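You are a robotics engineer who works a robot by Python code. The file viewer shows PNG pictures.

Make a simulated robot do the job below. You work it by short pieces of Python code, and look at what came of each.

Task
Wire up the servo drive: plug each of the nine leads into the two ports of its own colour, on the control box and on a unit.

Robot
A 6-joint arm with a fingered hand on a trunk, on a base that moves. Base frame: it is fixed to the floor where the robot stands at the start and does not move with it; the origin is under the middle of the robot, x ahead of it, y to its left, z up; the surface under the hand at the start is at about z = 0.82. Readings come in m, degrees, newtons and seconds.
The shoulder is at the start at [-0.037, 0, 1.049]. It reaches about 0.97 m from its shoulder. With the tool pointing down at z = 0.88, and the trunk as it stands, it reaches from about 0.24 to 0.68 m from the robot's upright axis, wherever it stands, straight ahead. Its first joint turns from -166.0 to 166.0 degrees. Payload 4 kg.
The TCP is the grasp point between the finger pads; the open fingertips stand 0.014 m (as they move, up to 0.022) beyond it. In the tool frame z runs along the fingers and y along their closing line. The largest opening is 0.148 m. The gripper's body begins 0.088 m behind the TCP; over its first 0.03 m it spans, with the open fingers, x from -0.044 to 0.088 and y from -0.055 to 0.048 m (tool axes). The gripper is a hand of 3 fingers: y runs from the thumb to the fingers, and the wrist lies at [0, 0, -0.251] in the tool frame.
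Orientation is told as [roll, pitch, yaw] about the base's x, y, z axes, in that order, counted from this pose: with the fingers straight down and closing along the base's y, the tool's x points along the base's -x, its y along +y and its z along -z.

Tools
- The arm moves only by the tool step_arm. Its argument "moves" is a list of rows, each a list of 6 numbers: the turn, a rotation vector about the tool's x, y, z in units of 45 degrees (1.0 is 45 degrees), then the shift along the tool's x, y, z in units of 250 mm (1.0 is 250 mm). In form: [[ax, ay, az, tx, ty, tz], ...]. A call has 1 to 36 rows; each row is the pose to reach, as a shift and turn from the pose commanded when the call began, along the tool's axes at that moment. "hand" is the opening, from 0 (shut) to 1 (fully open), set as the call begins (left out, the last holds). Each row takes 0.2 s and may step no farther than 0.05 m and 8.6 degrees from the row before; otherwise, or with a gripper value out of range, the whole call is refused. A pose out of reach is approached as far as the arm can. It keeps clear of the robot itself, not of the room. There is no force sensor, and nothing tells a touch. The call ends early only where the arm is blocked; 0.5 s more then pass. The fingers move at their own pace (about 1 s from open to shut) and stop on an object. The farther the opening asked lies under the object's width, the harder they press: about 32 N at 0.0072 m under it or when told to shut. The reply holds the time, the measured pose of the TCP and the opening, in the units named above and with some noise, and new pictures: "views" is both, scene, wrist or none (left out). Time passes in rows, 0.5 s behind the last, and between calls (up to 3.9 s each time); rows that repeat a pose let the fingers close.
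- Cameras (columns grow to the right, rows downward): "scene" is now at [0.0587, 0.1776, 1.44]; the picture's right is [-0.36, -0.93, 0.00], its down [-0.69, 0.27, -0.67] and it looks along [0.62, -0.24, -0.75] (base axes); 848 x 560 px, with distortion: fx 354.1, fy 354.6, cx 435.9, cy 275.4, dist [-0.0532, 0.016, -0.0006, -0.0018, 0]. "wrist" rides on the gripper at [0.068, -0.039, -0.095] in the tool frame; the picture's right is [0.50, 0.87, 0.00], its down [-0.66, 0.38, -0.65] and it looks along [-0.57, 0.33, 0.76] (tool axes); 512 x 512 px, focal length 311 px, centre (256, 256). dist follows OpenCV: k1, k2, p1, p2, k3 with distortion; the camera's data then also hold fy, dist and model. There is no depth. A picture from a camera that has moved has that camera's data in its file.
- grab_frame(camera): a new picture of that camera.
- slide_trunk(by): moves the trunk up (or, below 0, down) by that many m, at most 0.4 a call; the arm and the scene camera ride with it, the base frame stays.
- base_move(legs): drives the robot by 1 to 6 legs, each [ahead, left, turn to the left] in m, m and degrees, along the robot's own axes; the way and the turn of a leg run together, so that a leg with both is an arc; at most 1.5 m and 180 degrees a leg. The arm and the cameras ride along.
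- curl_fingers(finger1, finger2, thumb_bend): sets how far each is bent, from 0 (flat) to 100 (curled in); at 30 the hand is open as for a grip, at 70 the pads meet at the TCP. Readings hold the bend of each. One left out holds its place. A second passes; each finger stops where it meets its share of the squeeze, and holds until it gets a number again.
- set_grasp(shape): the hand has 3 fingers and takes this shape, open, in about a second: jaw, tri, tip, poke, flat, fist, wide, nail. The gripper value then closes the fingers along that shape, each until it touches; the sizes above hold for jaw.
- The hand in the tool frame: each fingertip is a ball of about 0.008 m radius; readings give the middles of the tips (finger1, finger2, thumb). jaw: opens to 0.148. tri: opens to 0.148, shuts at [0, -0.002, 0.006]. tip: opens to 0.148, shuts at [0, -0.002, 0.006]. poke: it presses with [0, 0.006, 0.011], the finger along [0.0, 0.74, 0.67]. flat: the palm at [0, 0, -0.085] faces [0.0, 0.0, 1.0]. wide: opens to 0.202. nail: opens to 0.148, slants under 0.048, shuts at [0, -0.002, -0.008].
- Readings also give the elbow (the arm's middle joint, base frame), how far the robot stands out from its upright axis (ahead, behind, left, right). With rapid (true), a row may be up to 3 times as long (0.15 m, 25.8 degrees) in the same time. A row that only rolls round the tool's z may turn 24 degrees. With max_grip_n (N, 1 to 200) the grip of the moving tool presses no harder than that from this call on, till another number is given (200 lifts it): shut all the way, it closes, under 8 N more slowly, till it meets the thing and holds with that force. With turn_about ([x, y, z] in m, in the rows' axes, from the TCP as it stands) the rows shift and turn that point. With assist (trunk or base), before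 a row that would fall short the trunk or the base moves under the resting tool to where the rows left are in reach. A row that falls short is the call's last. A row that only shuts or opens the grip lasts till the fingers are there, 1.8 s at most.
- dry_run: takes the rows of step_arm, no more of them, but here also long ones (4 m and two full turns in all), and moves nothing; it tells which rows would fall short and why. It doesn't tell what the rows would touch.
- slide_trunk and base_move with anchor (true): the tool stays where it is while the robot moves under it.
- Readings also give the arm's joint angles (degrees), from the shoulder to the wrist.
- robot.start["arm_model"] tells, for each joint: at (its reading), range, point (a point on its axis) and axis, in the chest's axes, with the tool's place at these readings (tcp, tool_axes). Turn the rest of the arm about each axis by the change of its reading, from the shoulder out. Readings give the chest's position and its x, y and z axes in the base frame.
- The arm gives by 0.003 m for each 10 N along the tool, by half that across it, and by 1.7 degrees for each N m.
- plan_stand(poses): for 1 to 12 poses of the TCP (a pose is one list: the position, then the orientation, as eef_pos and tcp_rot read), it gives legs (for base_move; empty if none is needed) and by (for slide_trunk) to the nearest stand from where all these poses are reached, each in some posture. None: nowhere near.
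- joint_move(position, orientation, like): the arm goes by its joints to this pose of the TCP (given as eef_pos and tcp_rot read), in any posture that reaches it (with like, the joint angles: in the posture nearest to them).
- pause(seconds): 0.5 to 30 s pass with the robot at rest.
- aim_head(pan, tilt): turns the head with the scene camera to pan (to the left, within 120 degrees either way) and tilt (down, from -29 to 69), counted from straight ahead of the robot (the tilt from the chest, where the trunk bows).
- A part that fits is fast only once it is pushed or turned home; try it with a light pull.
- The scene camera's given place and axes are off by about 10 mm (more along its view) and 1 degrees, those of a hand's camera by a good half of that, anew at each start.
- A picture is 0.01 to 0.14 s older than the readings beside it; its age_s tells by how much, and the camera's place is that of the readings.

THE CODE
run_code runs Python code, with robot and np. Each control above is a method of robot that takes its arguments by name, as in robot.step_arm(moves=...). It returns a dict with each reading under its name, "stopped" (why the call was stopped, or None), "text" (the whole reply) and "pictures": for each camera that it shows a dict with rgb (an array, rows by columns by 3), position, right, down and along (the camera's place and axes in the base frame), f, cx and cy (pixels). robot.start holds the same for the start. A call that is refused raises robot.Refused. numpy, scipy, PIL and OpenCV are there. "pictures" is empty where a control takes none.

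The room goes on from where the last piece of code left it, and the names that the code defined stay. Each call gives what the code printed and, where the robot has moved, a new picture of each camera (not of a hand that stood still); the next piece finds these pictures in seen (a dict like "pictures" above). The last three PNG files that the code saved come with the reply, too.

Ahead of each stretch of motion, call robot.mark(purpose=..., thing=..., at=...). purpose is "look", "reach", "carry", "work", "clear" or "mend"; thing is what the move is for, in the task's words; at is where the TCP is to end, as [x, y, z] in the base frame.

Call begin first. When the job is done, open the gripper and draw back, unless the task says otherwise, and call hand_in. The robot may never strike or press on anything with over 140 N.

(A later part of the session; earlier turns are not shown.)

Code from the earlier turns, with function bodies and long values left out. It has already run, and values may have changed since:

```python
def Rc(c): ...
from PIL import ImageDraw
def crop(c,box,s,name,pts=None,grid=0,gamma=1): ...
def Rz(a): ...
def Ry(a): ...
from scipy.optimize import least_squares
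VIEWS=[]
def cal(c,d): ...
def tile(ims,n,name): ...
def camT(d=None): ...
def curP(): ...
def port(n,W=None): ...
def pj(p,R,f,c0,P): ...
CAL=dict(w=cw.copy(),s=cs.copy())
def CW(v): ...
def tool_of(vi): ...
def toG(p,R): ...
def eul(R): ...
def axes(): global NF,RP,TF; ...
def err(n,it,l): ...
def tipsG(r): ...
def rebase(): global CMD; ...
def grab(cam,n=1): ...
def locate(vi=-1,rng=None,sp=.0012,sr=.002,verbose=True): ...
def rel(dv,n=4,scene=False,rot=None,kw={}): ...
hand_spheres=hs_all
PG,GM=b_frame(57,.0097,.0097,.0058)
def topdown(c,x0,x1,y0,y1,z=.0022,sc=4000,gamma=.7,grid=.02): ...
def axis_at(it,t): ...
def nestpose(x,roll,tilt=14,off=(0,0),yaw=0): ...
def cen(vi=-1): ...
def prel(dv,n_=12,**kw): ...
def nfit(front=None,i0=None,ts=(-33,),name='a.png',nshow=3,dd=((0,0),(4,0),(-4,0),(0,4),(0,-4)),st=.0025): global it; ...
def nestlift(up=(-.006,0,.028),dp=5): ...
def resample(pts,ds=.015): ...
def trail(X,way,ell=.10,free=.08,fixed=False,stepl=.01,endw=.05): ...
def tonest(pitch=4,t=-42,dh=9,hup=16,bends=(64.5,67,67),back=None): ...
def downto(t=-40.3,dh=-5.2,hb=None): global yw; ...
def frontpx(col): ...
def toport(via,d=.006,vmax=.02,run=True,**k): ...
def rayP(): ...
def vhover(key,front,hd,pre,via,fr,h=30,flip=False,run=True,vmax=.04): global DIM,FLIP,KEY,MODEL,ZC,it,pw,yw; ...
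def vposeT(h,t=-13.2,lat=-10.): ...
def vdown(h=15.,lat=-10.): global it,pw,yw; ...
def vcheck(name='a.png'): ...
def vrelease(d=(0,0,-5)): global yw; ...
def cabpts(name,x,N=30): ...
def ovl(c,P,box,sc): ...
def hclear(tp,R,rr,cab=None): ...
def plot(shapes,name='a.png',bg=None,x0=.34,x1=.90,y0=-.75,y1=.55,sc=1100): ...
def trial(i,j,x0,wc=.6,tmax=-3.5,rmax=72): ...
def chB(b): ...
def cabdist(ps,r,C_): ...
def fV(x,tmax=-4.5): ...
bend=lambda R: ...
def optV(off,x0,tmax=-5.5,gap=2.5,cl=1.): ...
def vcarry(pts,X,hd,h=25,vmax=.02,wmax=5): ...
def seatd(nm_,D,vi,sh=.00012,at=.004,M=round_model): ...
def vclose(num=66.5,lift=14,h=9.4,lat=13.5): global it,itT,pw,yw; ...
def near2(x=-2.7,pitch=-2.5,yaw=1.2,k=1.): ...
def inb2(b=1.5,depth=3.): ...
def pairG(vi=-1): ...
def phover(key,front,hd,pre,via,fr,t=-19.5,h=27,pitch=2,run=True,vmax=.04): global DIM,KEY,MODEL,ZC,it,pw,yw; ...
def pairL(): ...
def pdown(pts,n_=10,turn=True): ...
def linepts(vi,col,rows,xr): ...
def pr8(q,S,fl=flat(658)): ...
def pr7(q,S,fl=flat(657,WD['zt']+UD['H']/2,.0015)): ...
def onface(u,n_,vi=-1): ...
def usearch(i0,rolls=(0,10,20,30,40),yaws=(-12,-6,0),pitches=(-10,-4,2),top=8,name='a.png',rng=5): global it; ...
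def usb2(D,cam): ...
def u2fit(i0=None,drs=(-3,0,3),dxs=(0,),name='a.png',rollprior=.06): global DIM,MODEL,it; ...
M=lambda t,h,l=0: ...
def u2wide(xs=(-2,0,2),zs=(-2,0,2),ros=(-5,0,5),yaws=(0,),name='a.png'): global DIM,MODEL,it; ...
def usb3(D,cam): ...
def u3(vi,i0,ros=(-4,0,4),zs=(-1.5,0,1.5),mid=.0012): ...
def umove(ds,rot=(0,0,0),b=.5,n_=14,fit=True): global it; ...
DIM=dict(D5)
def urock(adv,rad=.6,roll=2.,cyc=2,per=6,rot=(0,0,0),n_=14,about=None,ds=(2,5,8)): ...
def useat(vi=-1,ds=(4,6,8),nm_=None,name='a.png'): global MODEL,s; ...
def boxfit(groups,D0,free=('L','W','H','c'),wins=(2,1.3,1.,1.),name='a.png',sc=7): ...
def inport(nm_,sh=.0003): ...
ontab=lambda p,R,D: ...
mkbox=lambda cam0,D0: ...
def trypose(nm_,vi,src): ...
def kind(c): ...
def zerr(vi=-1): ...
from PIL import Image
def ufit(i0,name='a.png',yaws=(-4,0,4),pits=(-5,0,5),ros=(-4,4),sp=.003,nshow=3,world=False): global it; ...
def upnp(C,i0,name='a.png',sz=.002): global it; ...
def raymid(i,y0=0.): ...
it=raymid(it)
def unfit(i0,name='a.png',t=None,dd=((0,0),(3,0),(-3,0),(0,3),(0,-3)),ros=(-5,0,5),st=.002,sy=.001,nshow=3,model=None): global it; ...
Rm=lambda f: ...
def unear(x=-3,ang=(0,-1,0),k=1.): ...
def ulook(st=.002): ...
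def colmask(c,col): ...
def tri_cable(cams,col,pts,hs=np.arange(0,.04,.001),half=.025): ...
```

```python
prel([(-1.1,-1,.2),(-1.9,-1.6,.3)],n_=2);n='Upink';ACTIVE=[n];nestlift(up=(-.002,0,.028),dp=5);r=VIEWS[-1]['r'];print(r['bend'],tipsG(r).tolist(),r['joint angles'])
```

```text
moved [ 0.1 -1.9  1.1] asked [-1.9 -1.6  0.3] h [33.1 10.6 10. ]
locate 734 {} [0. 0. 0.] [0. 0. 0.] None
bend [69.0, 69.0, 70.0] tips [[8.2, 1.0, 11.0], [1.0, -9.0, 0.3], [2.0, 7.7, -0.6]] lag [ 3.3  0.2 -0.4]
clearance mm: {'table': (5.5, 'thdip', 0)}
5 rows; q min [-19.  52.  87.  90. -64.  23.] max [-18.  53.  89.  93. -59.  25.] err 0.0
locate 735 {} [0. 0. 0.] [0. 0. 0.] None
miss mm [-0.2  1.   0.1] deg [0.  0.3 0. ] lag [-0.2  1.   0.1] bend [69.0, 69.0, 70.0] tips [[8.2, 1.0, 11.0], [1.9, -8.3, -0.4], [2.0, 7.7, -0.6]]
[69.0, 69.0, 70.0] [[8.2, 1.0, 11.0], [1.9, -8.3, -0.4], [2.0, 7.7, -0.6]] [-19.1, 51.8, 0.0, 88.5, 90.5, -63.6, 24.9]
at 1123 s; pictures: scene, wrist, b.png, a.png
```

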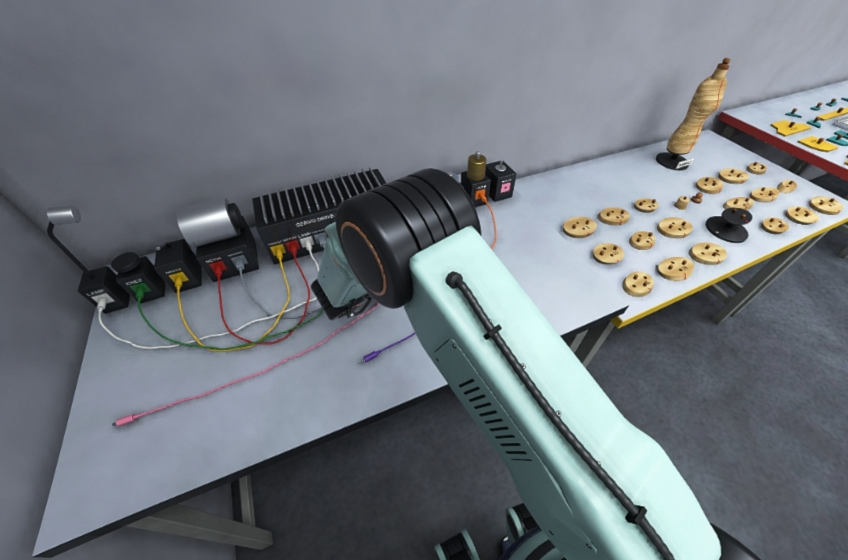

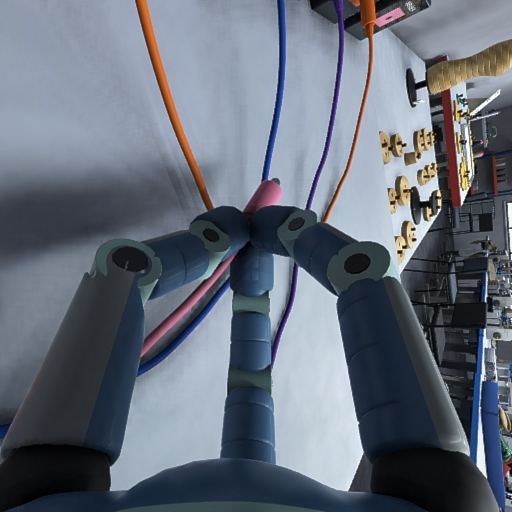

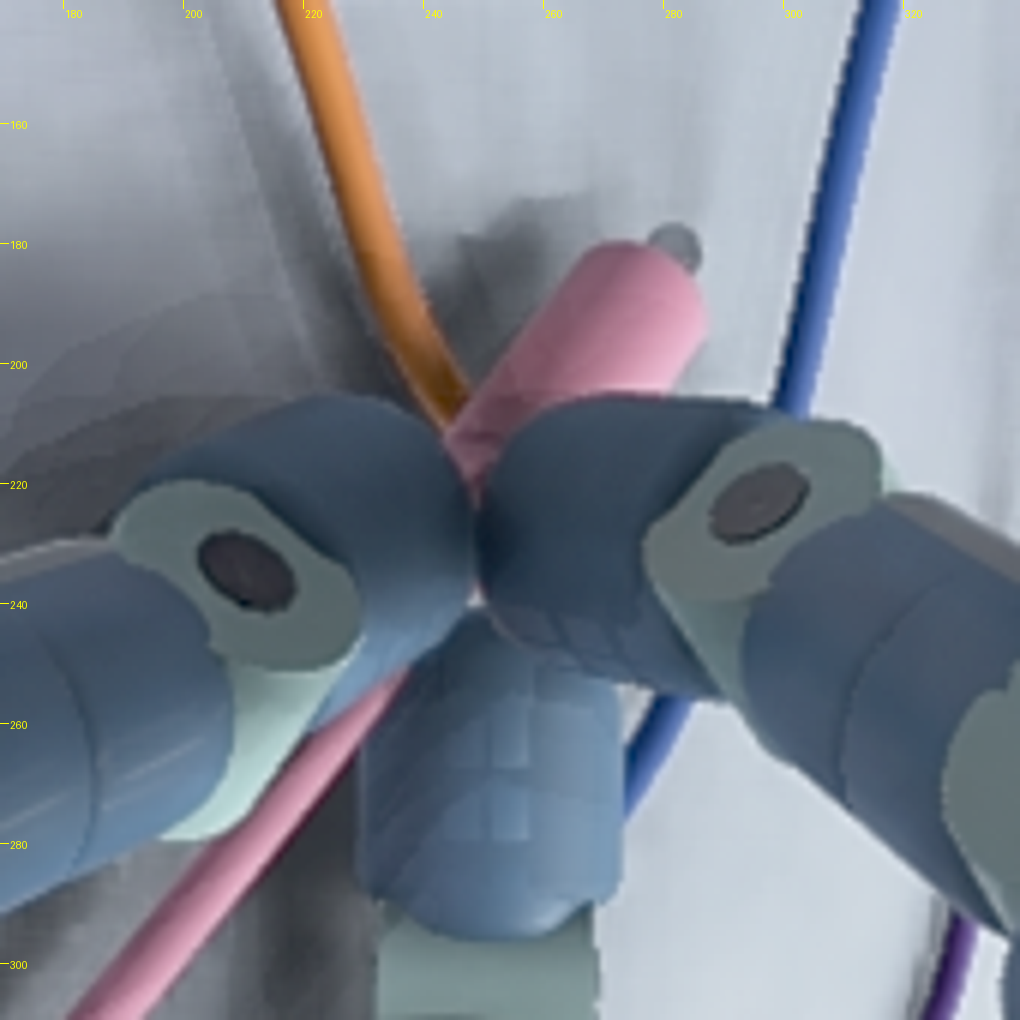

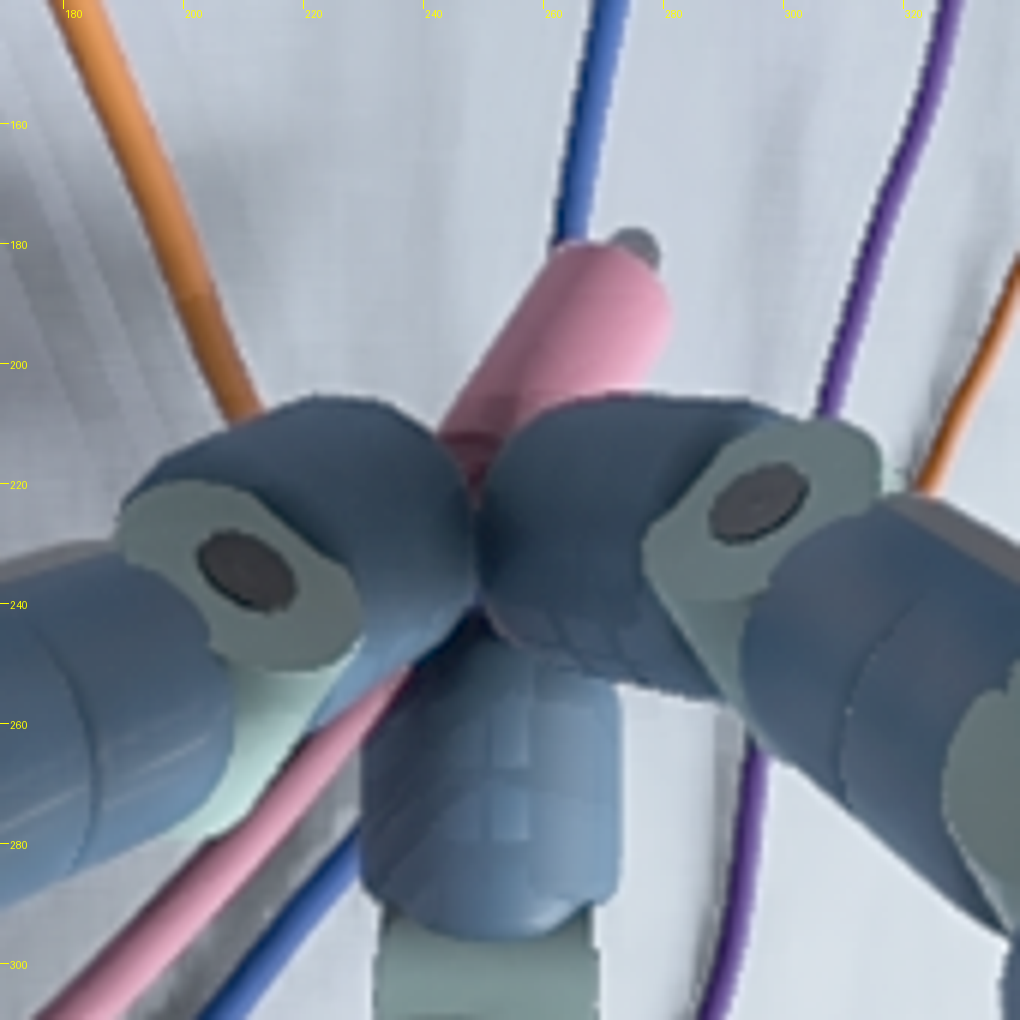

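```python
ROLL=-3;fp=frontpx('pink');print(fp);e=nfit(fp,ts=(-33,-35,-37,-39));print(curP()[0],port(n))
cs=cal(grab('scene',14),CAL['s'])
pts=np.array([(.66,-.21),(.635,-.165),(.612,-.12),(.585,-.06),(.56,0),(.54,.07),(.527,.14),(.518,.25),(.512,.35),(.509,.41)])
X=resample(pts);way=[(.665,-.30),(.675,-.42),(.71,-.51),(.76,-.545),(.80,-.546)]
o=trail(X,way,ell=.11,free=.12);print([round(a,1) for a,_ in o]);plot([X]+[x for _,x in o],'b.png',bg=cs,x0=.42,x1=.90,y0=-.7,y1=.45,sc=1000)
```

```text
(np.float64(269.29200000000003), np.float64(191.0))
735 G [38.3 -0.4 -4.9] [-0.4 11.5 -3.2] n 50 sc 41 med 0.22 f1,f2,th in plug [[-32.7, -0.4, 9.5], [-36.0, -9.9, -2.9], [-36.8, 6.1, -3.1]]
735 G [38.4 -0.5 -5. ] [-0.  11.5 -3.2] n 50 sc 41 med 0.22 f1,f2,th in plug [[-32.8, -0.2, 9.6], [-36.2, -9.9, -2.7], [-36.9, 6.1, -3.1]]
735 G [38.2 -0.3 -4.8] [-0.8 11.5 -3.2] n 50 sc 41 med 0.22 f1,f2,th in plug [[-32.6, -0.5, 9.4], [-35.9, -10.0, -3.0], [-36.7, 6.0, -3.1]]
tip vs Upink (in, left, up) mm [-150.59  306.18   -5.15] angles [ -0.1   3.9 -62.7]
[ 0.6589 -0.2049  0.8613] [ 0.8488 -0.5437  0.8661]
[np.float64(-74.7), np.float64(-78.6), np.float64(-75.3), np.float64(-67.0), np.float64(-58.5)]
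at 1123 s; pictures: a.png, b.png
```

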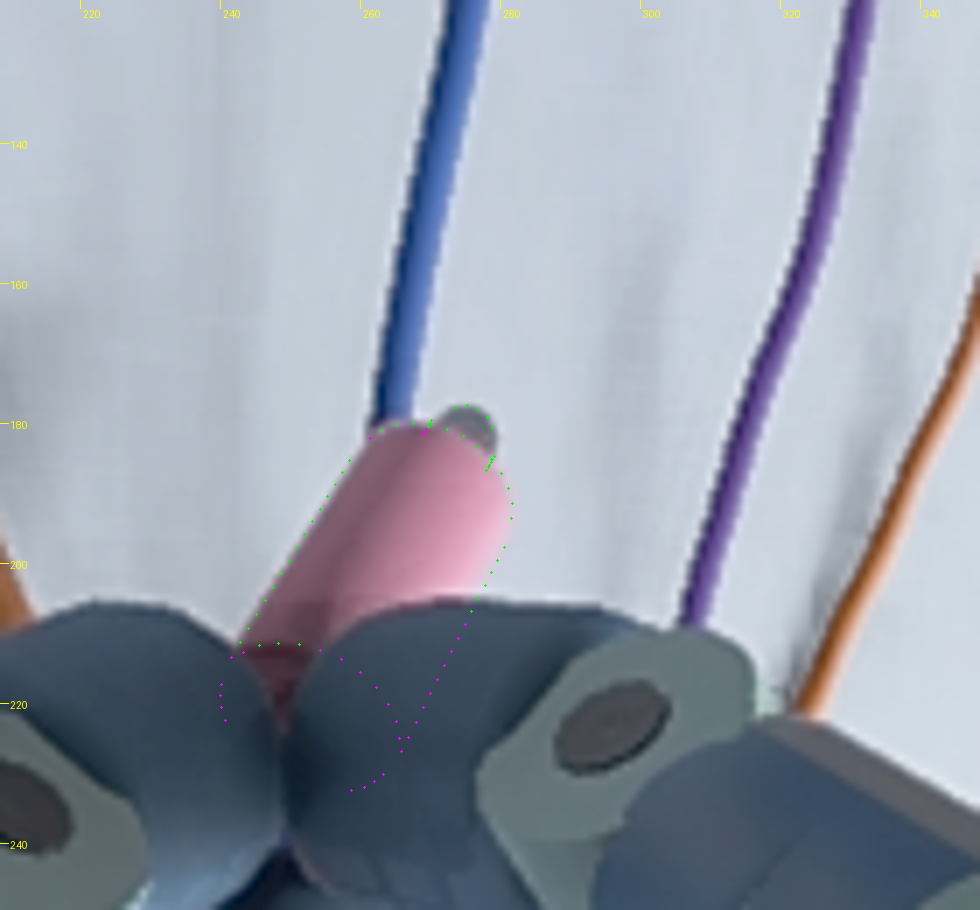

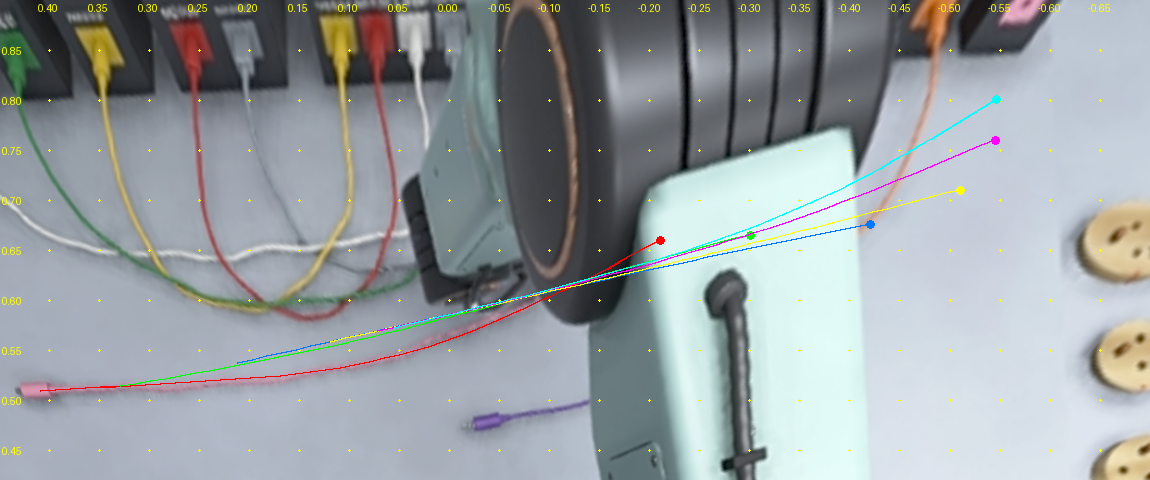

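```python
via=[((.660,-.27,.882),0.),((.662,-.39,.886),.1),((.680,-.49,.886),.45),((.722,-.540,.882),.88)]
toport(via,d=.009,run=False,vmax=.03)
```

```text
clearance mm: {}
20 rows; q min [-19.  44.  55. -65. -63.  25.] max [ 35.  69. 105.  90. -42. 105.] err 0.0
at 1123 s; pictures: none, as the robot has not moved
```

```python
e=toport(via,d=.009,vmax=.028);print(VIEWS[-1]['r']['bend'],rayP())
```

```text
clearance mm: {}
20 rows; q min [-19.  44.  55. -65. -63.  25.] max [ 35.  69. 105.  90. -42. 105.] err 0.0
locate 736 {'Uorange': 13, 'Upink': 31} [-0.35 -0.23  1.41] [0.01 0.02 0.03] 0.15
miss mm [-2.2 -2.7  2.3] deg [ 0.2 -0.3 -0.2] lag [-2.2 -2.7  2.3] bend [69.0, 69.0, 70.0] tips [[8.2, 1.0, 11.0], [1.9, -8.3, -0.4], [2.0, 7.7, -0.6]]
736 G [37.3 -4.3 -5.1] [-1.7 12.6 -9.7] n 39 sc 31 med 0.21 f1,f2,th in plug [[-32.4, 0.0, 9.3], [-34.4, -9.8, -3.2], [-36.9, 6.0, -3.4]]
736 G [38.3 -1.8 -5. ] [-0.4 14.  -3. ] n 28 sc 17 med 0.28 f1,f2,th in plug [[-33.1, 1.2, 8.2], [-36.0, -8.4, -4.3], [-36.7, 7.6, -4.6]]
tip vs Upink (in, left, up) mm [-11.99  -7.67   4.15] angles [-2.6 -1.9 -6.4]
[69.0, 69.0, 70.0] [ 1.     -0.459  -0.5266]
at 1128 s; pictures: scene, wrist, a.png
```

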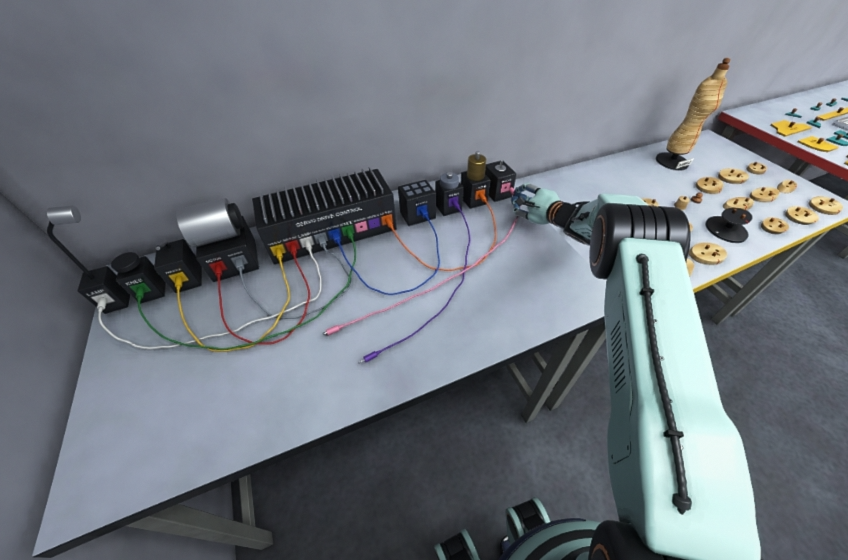

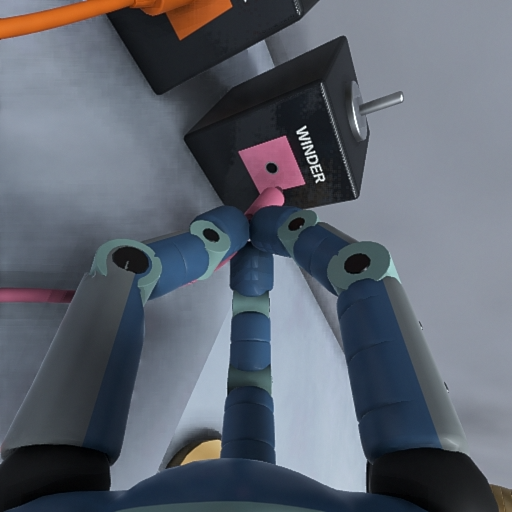

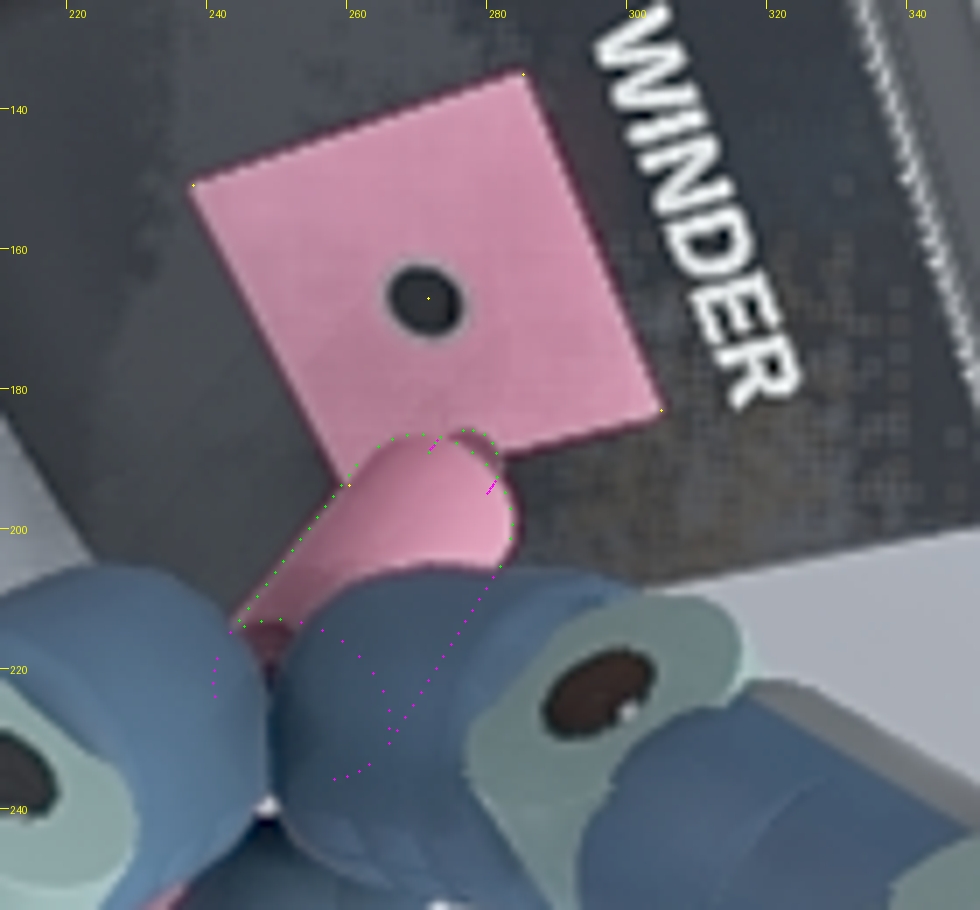

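```python
C,rad,nm=hand_spheres(VIEWS[-1]['r'])
for P,R in (nestpose(-45,-3,21,yaw=11),nestpose(-31,-3,10.5,yaw=5),nestpose(-31,-3,10.5)):
    Wd=P+(C-PG)@R.T;k=Wd[:,1]-rad<-.605
    print([(nm[j],Wd[j].round(3).tolist(),round(rad[j],3)) for j in np.nonzero(k)[0][np.argsort((Wd[:,2]-rad)[k])][:3]], (P+R@(np.array([0,0,-.251])-PG)).round(3))
cs=cal(grab('scene',14),CAL['s']);topdown(cs,.42,.90,-.80,.14,z=.003,sc=1300,grid=.04).save('a.png')
```

```text
[('f2pip', [0.764, -0.595, 0.865], np.float64(0.012)), ('f2prox', [0.741, -0.599, 0.875], np.float64(0.012)), ('palm', [0.685, -0.575, 0.913], np.float64(0.044))] [ 0.571 -0.603  0.958]
[('palm', [0.69, -0.563, 0.89], np.float64(0.044)), ('wrist', [0.567, -0.579, 0.913], np.float64(0.062)), ('palm', [0.714, -0.592, 0.87], np.float64(0.016))] [ 0.567 -0.579  0.913]
[('wrist', [0.565, -0.557, 0.913], np.float64(0.062))] [ 0.565 -0.557  0.913]
at 1128 s; pictures: a.png
```

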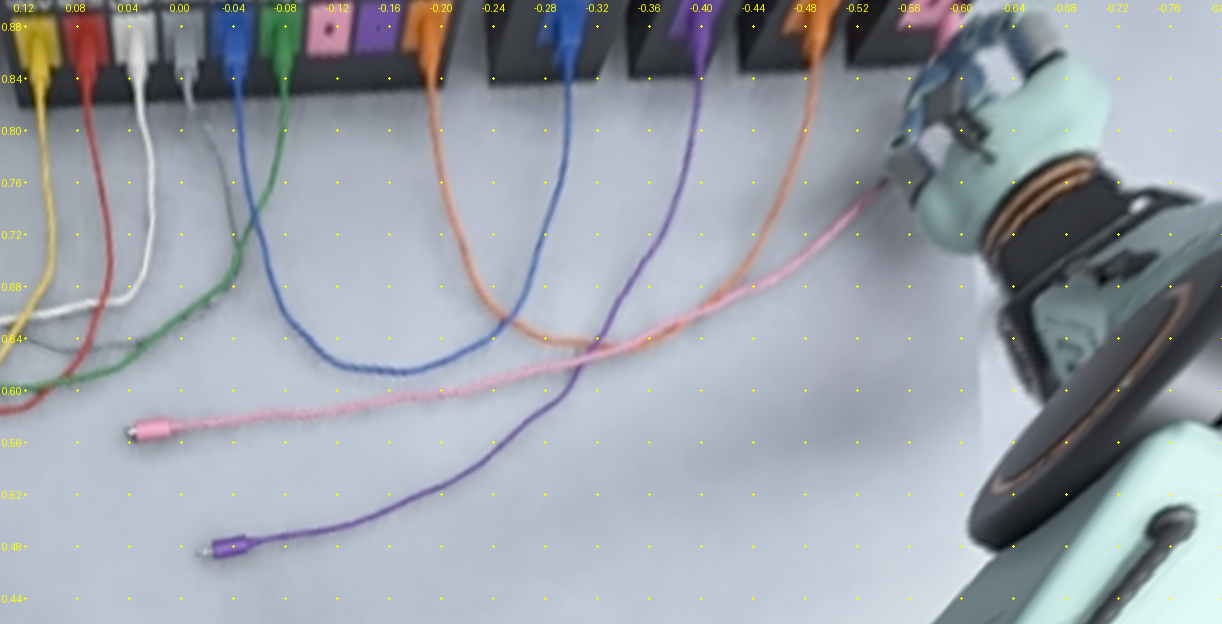

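```python
e=near2()
```

```text
miss [-2.8  1.1 -0.3] [-0.6 -0.1 -0. ] [34.8, 74.4, 0.0, 43.7, -76.3, -47.2, 114.4] fingers [69.0, 69.0, 70.0] 0.0004 [[8.200000000000001, 3.6, 6.7], [-7.7, 5.1000000000000005, 7.6], [0.2, -8.8, 7.8]]
737 G [36.7 -7.7 -5.6] [ -3.1  13.9 -15.6] n 35 sc 24 med 0.17 f1,f2,th in plug [[-32.9, 0.2, 9.0], [-33.6, -9.8, -3.5], [-37.6, 5.7, -3.9]]
tip vs Upink (in, left, up) mm [-5.33 -1.78  0.56] angles [-2.9 -1.3 -4.6]
off the ray [ 0.   -3.91 -2.01] ring [-48.7   0.4   0.3] [69.0, 69.0, 70.0]
at 1129 s; pictures: scene, wrist, a.png
```

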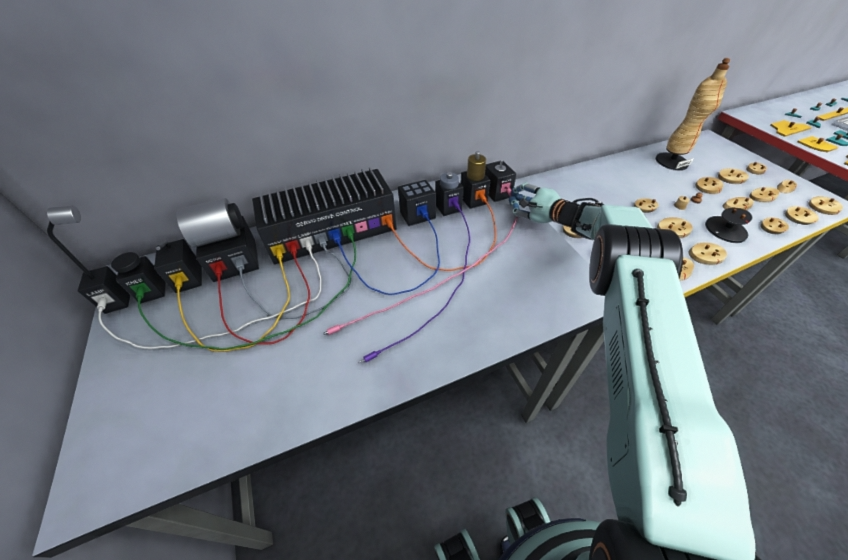

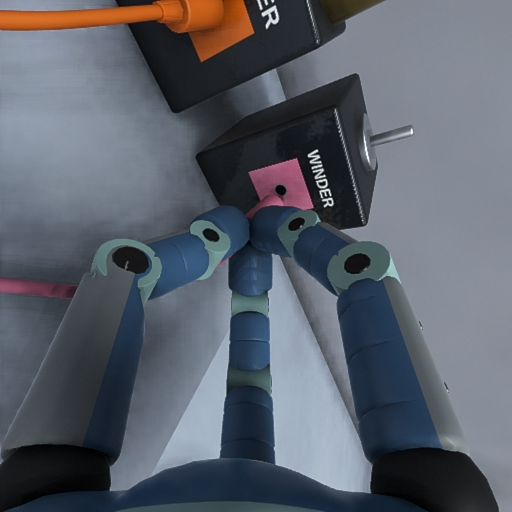

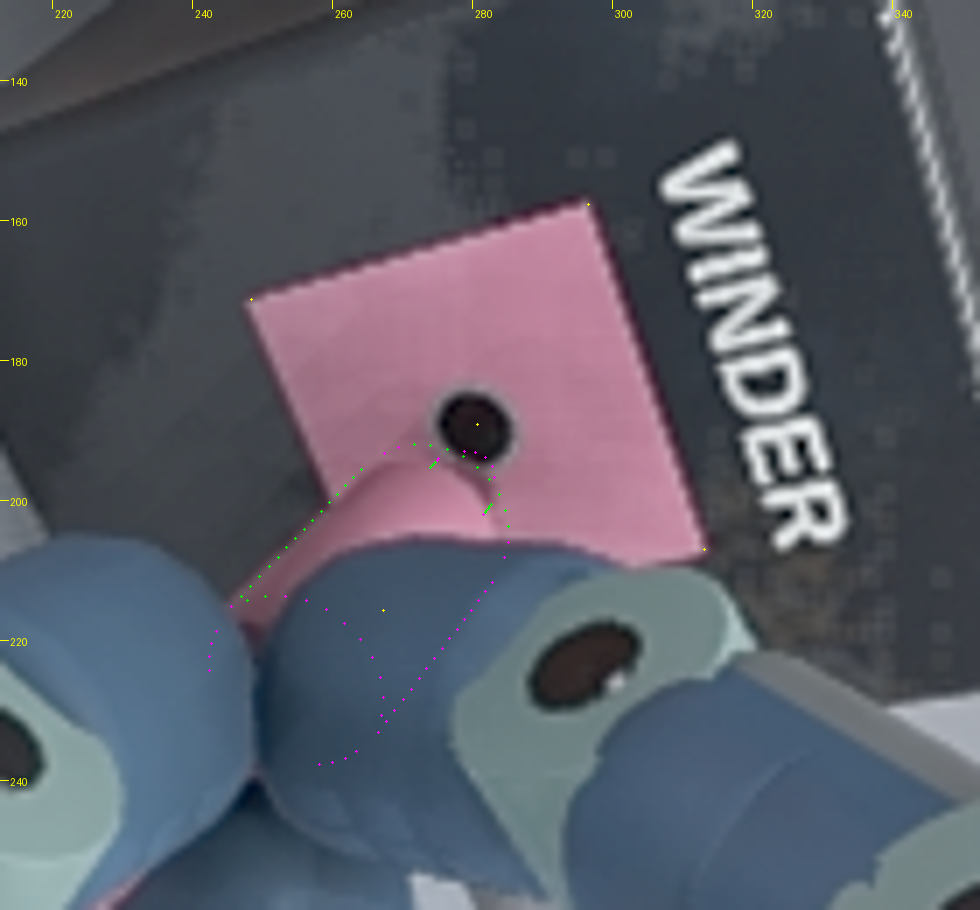

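```python
c=grab('wrist',24);VIEWS[-1]['w']['rgb']=c['rgb'];locate()
crop(c,(240,175,300,225),17,None,gamma=.8,grid=10).save('b.png')
im=c['rgb'].astype(float)[175:225,240:300];im=(im-im[5:30,15:50].mean((0,1)))*3+128;Image.fromarray(np.uint8(np.clip(im,0,255))).resize((1020,850),Image.BICUBIC).save('c.png')
e=nfit(i0=dict(it,R=it['R']@Rz(-2)),dd=((0,0),(-2,0),(-4,0),(0,3),(-2,3),(-2,-3)),st=.001)
```

```text
locate 737 {'Uorange': 16, 'Upink': 26} [-0.21 -0.37  1.69] [0.01 0.01 0.07] 0.11
737 G [36.2 -8.5 -7.5] [ -3.2  17.5 -17.1] n 37 sc 27 med 0.2 f1,f2,th in plug [[-33.8, 0.3, 8.8], [-33.5, -9.7, -3.7], [-37.8, 5.7, -4.4]]
737 G [36.2 -8.5 -7.5] [ -3.3  17.5 -17.1] n 37 sc 27 med 0.21 f1,f2,th in plug [[-33.8, 0.3, 8.8], [-33.5, -9.7, -3.7], [-37.8, 5.7, -4.3]]
737 G [36.2 -8.5 -7.5] [ -3.4  17.5 -17. ] n 37 sc 27 med 0.23 f1,f2,th in plug [[-33.8, 0.3, 8.8], [-33.5, -9.7, -3.7], [-37.8, 5.7, -4.3]]
tip vs Upink (in, left, up) mm [-5.1  -2.94 -1.88] angles [-2.7  2.3 -6. ]
at 1129 s; pictures: b.png, c.png, a.png
```

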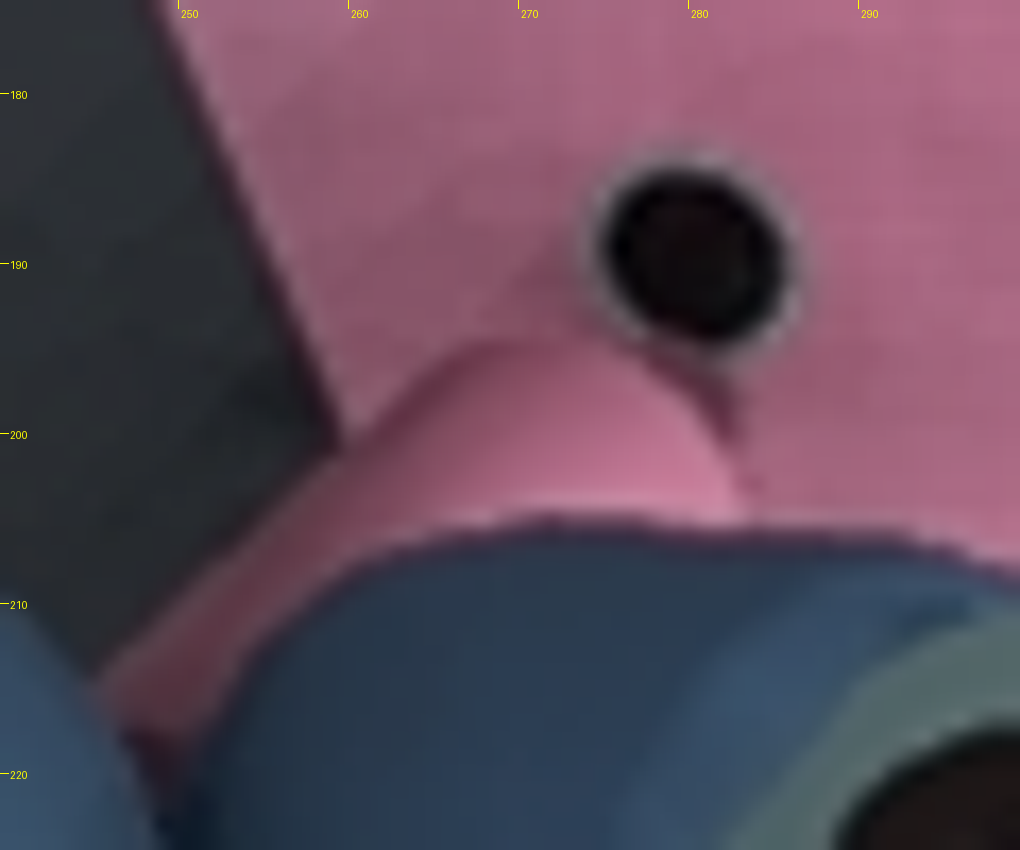

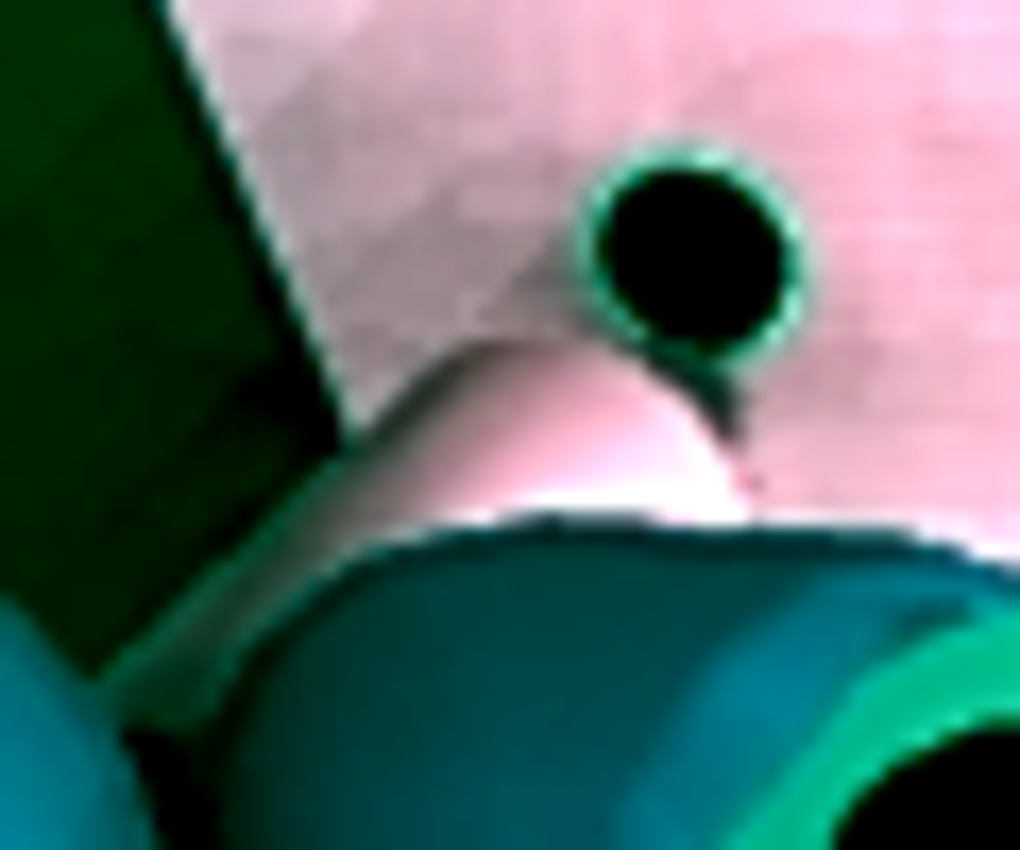

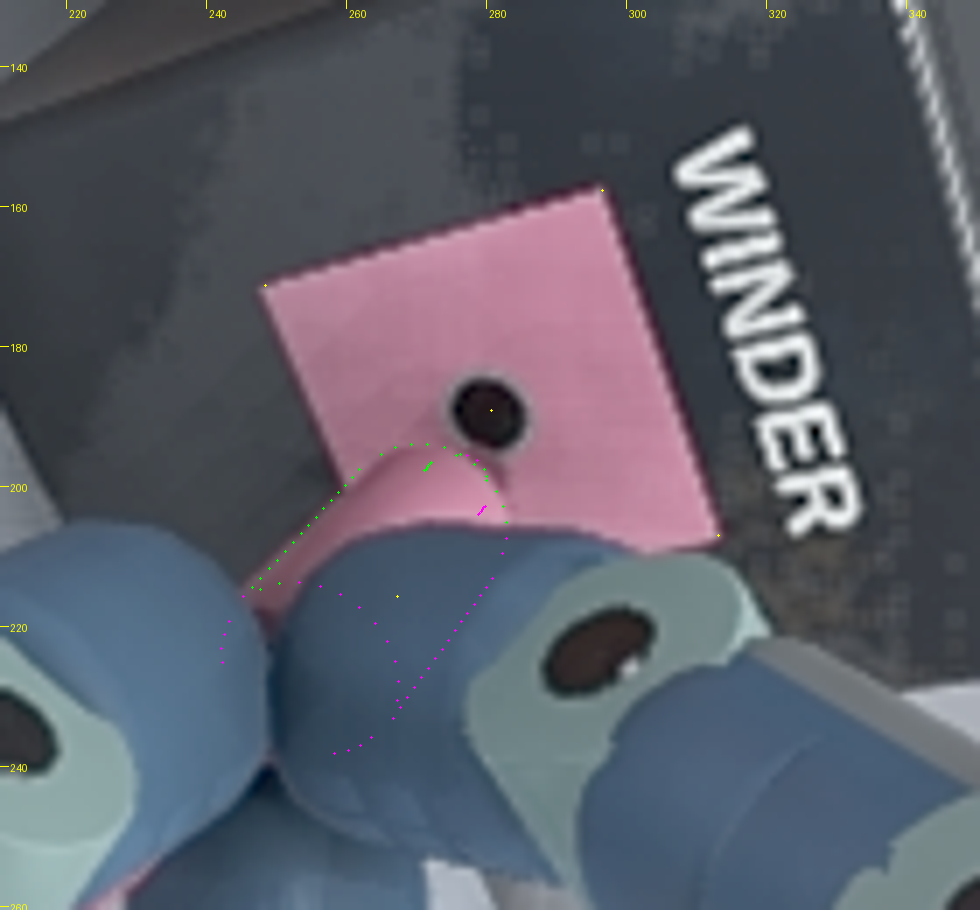

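```python
from scipy.spatial import ConvexHull
def hullfit(body,pin,i0,t0=-35.,sa=.0005,st=.001,name='a.png',box=(240,175,300,225),sc=17):
    global it
    vi=len(VIEWS)-1;ct=camT();o=ct['position'];RC=Rc(ct);D=DIM;a=np.linspace(0,2*np.pi,72,endpoint=False);ci=lambda x,r:np.c_[np.full(72,x),r*np.cos(a),r*np.sin(a)]
    Bd=np.vstack([ci(0,D['R']-D['c']),ci(-D['c'],D['R']),ci(-D['L']+D['c'],D['R']),ci(-D['L'],D['R']-D['c'])]);Pn=np.vstack([ci(0,D['r']),ci(D['l']-D['t'],D['r']),ci(D['l'],D['r']*D['k'])])
    A=axis_at(i0,t0)
    def pose(x): R=i0['R']@Rz(x[3])@Ry(x[4]);return A+i0['R']@x[:3]/1000-R[:,0]*t0/1000,R
    def dist(M,p,R,U): H=ConvexHull(pj(o,RC,ct['f'],256.,p+M@R.T));return (np.array(U)@H.equations[:,:2].T+H.equations[:,2]).max(1)
    def f(x): p,R=pose(x);return np.r_[dist(Bd,p,R,body)/.3,dist(Pn,p,R,pin)/.4 if len(pin) else [],x[0]/st/1000,x[1:3]/sa/1000]
    s=min((least_squares(f,[0,0,0,y_,p_],diff_step=None) for y_ in (0,-4,-8,4) for p_ in (0,4)),key=lambda s:s.cost);p,R=pose(s.x);print(s.x.round(2),(s.fun*.3).round(1),'sd',np.sqrt(np.diag(np.linalg.inv(s.jac.T@s.jac))).round(2))
    it=dict(vi=vi,p=p,R=R);print('G',(toG(p,R)[0]*1000).round(1),eul(toG(p,R)[1]));e=err(n,it,D['l']);print('off the ray',(e-rayP()*e[0]).round(2),rayP())
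    im=crop(VIEWS[vi]['w'],box,sc,None,gamma=.7,grid=10);d=ImageDraw.Draw(im)
    for M,col in ((Bd,(0,255,0)),(Pn,(0,255,255))):
        U=pj(o,RC,ct['f'],256.,p+M@R.T);U=U[ConvexHull(U).vertices];d.line([((q[0]+.5-box[0])*sc,(q[1]+.5-box[1])*sc) for q in list(U)+[U[0]]],fill=col)
    im.save(name);return e
i736=dict(vi=736,p=PG+GM.T@np.array([37.3,-4.3,-5.1])/1000,R=GM.T@Rz(-9.7)@Ry(12.6))
body=[(245.1,214.8),(252,208.3),(259.5,201.3),(263,197.7),(266.6,195.1),(270.1,194.4),(274.2,194.8),(278.3,196.9),(281.6,200.1),(283.5,204.2)];pin=[(279.5,195.8),(282.1,196.9),(283.3,199.5)]
e=hullfit(body,[],i736,name='b.png');e=hullfit(body,pin,i736)
```

```text
[ 0.15  0.42 -0.2  -8.22  2.62] [ 0.1  0.  -0.1  0.1  0.  -0.1 -0.  -0.   0.1  0.   0.   0.3 -0.1] sd [0.96 0.28 0.46 0.74 1.32]
G [35.9 -8.7 -6.8] [ -1.9  15.1 -18.2]
tip vs Upink (in, left, up) mm [-5.59 -3.35 -0.87] angles [-1.  -0.1 -7.1]
off the ray [ 0.   -5.58 -3.55] [ 1.     -0.3983 -0.4811]
[-1.25  0.39 -0.73 -7.15  0.08] [ 0.1  0.1 -0.   0.2  0.1 -0.1 -0.  -0.1 -0.  -0.2 -0.1  0.3  0.3 -0.4  0.2 -0.4] sd [0.71 0.28 0.39 0.5  0.69]
G [35.  -7.9 -5.5] [ -1.6  12.6 -17. ]
tip vs Upink (in, left, up) mm [-6.91 -2.58  0.47] angles [-1.1 -2.6 -6. ]
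off the ray [ 0.   -5.34 -2.86] [ 1.     -0.3983 -0.4811]
at 1129 s; pictures: b.png, a.png
```

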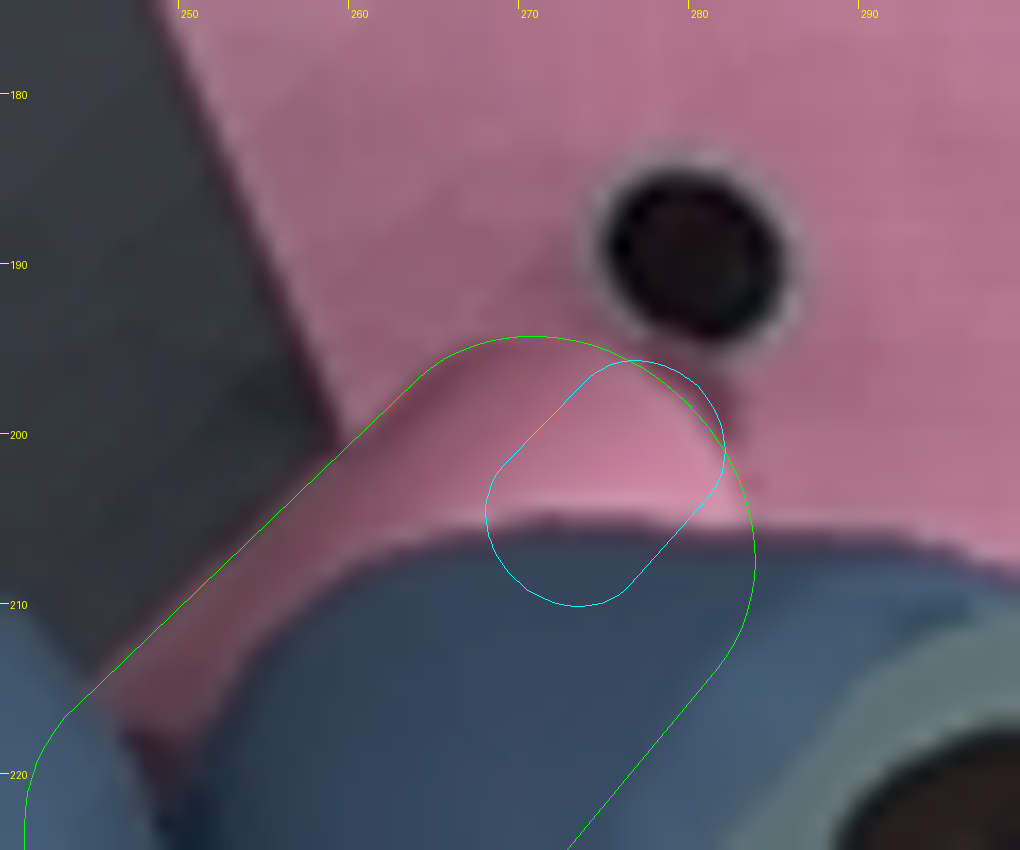

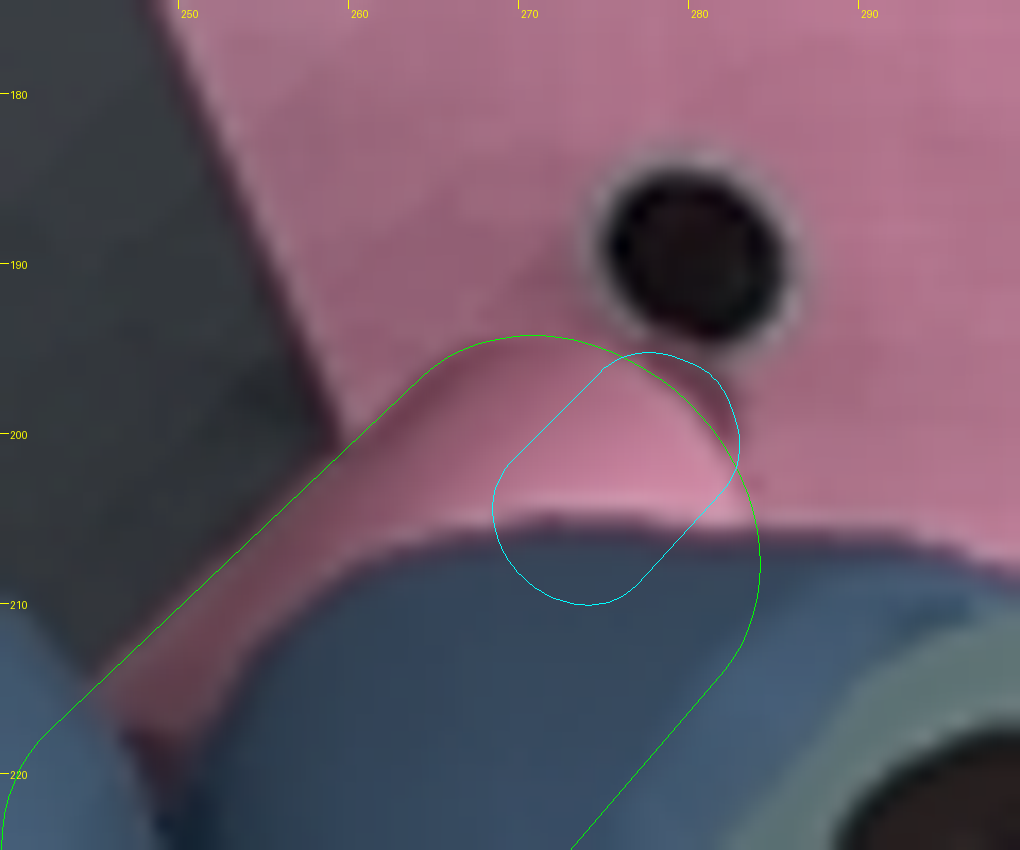

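```python
rebase();rel([(.6,2.2,.7),(2,3.9,1.3),(3.5,4.1,1.4)],n=20);print(cen())
crop(CW(VIEWS[-1]),(240,175,300,225),17,None,gamma=.8,grid=10).save('b.png')
```

```text
locate 738 {'Uorange': 16, 'Upink': 24} [-0.19 -0.71  0.81] [-0.01  0.02  0.03] 0.05
moved [2.13 4.53 0.76] asked [3.5 4.1 1.4] lag [-1.4  0.4 -0.6] tips [[8.2, 1.0, 11.0], [0.6, -6.8, 0.3], [0.7, 7.7, 0.0]]
[-47.6   5.3   1.1]
at 1130 s; pictures: scene, wrist, b.png
```

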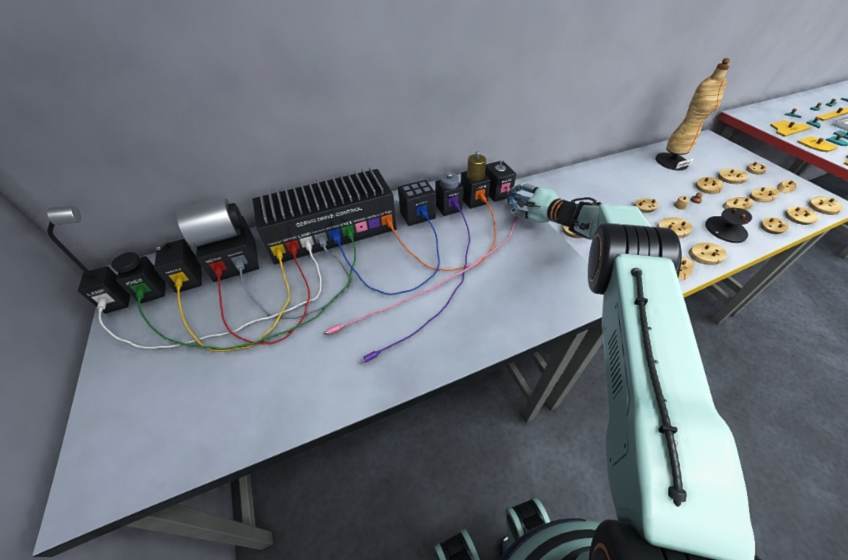

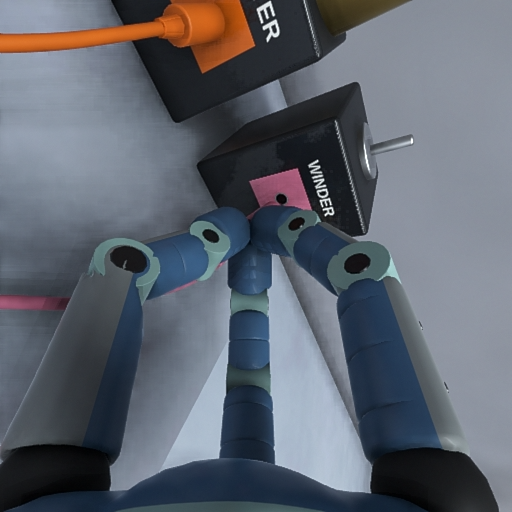

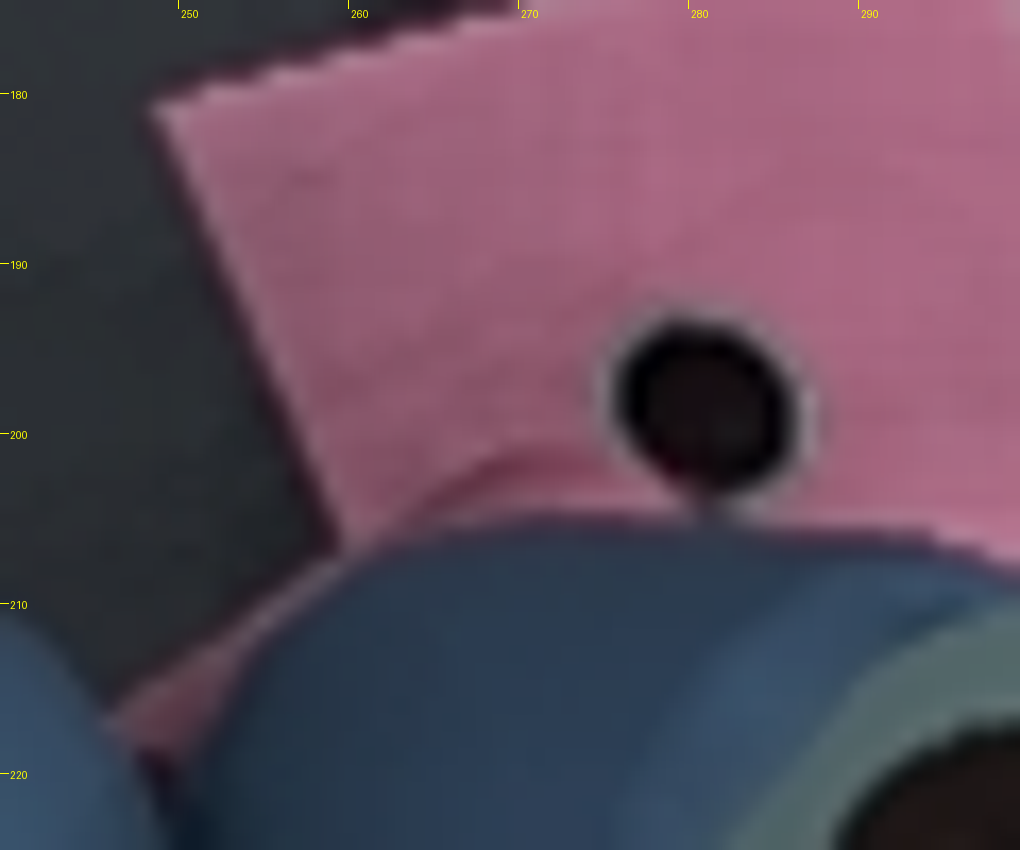

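```python
i737=dict(it)
body=[(245.7,216.4),(252.4,212.0),(259.2,207.4),(264.2,203.9),(267.7,201.6),(271.3,200.8),(274.8,201.1),(278.3,202.6),(280.7,204.2)]
e=hullfit(body,[],i737,sa=.0007)
for vi in (735,736,737,738): print(vi,VIEWS[vi]['r']['eef_pos'],VIEWS[vi]['r']['clock'],VIEWS[vi]['r']['joint angles'],(RP.T@(tool_of(vi)[0]-port(n))*1000).round(1))
tile([crop(VIEWS[vi]['w'],(0,150,340,400),2,None,gamma=.7,grid=50) for vi in (735,736,737,738)],2,'b.png')
```

```text
[ 0.09  0.4  -0.1  -6.79  1.34] [ 0.1 -0.  -0.   0.1  0.1 -0.1 -0.1 -0.1  0.2  0.   0.2 -0. ] sd [0.99 0.3  0.67 0.64 1.62]
G [ 33.6 -11.4  -6.3] [ -3.1  13.6 -24.1]
tip vs Upink (in, left, up) mm [-5.46 -2.89 -0.02] angles [ -0.7  -1.1 -12.9]
off the ray [ 0.   -5.27 -2.74] [ 1.     -0.4356 -0.4986]
735 [0.6567, -0.2029, 0.8687] 1123.2 [-19.1, 51.8, 0.0, 88.5, 90.5, -63.6, 24.9] [-175.4  350.1    2.1]
736 [0.7875, -0.5504, 0.8701] 1127.6 [33.5, 68.5, 0.0, 55.6, -64.4, -42.3, 105.0] [-62.1  -4.4   5.9]
737 [0.7928, -0.5464, 0.8664] 1128.8 [34.8, 74.4, 0.0, 43.7, -76.3, -47.2, 114.4] [-55.6  -0.8   2.4]
738 [0.7948, -0.5417, 0.8678] 1129.8 [34.4, 74.1, 0.0, 44.2, -76.0, -46.8, 114.3] [-53.5   3.7   3.2]
at 1130 s; pictures: a.png, b.png
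```

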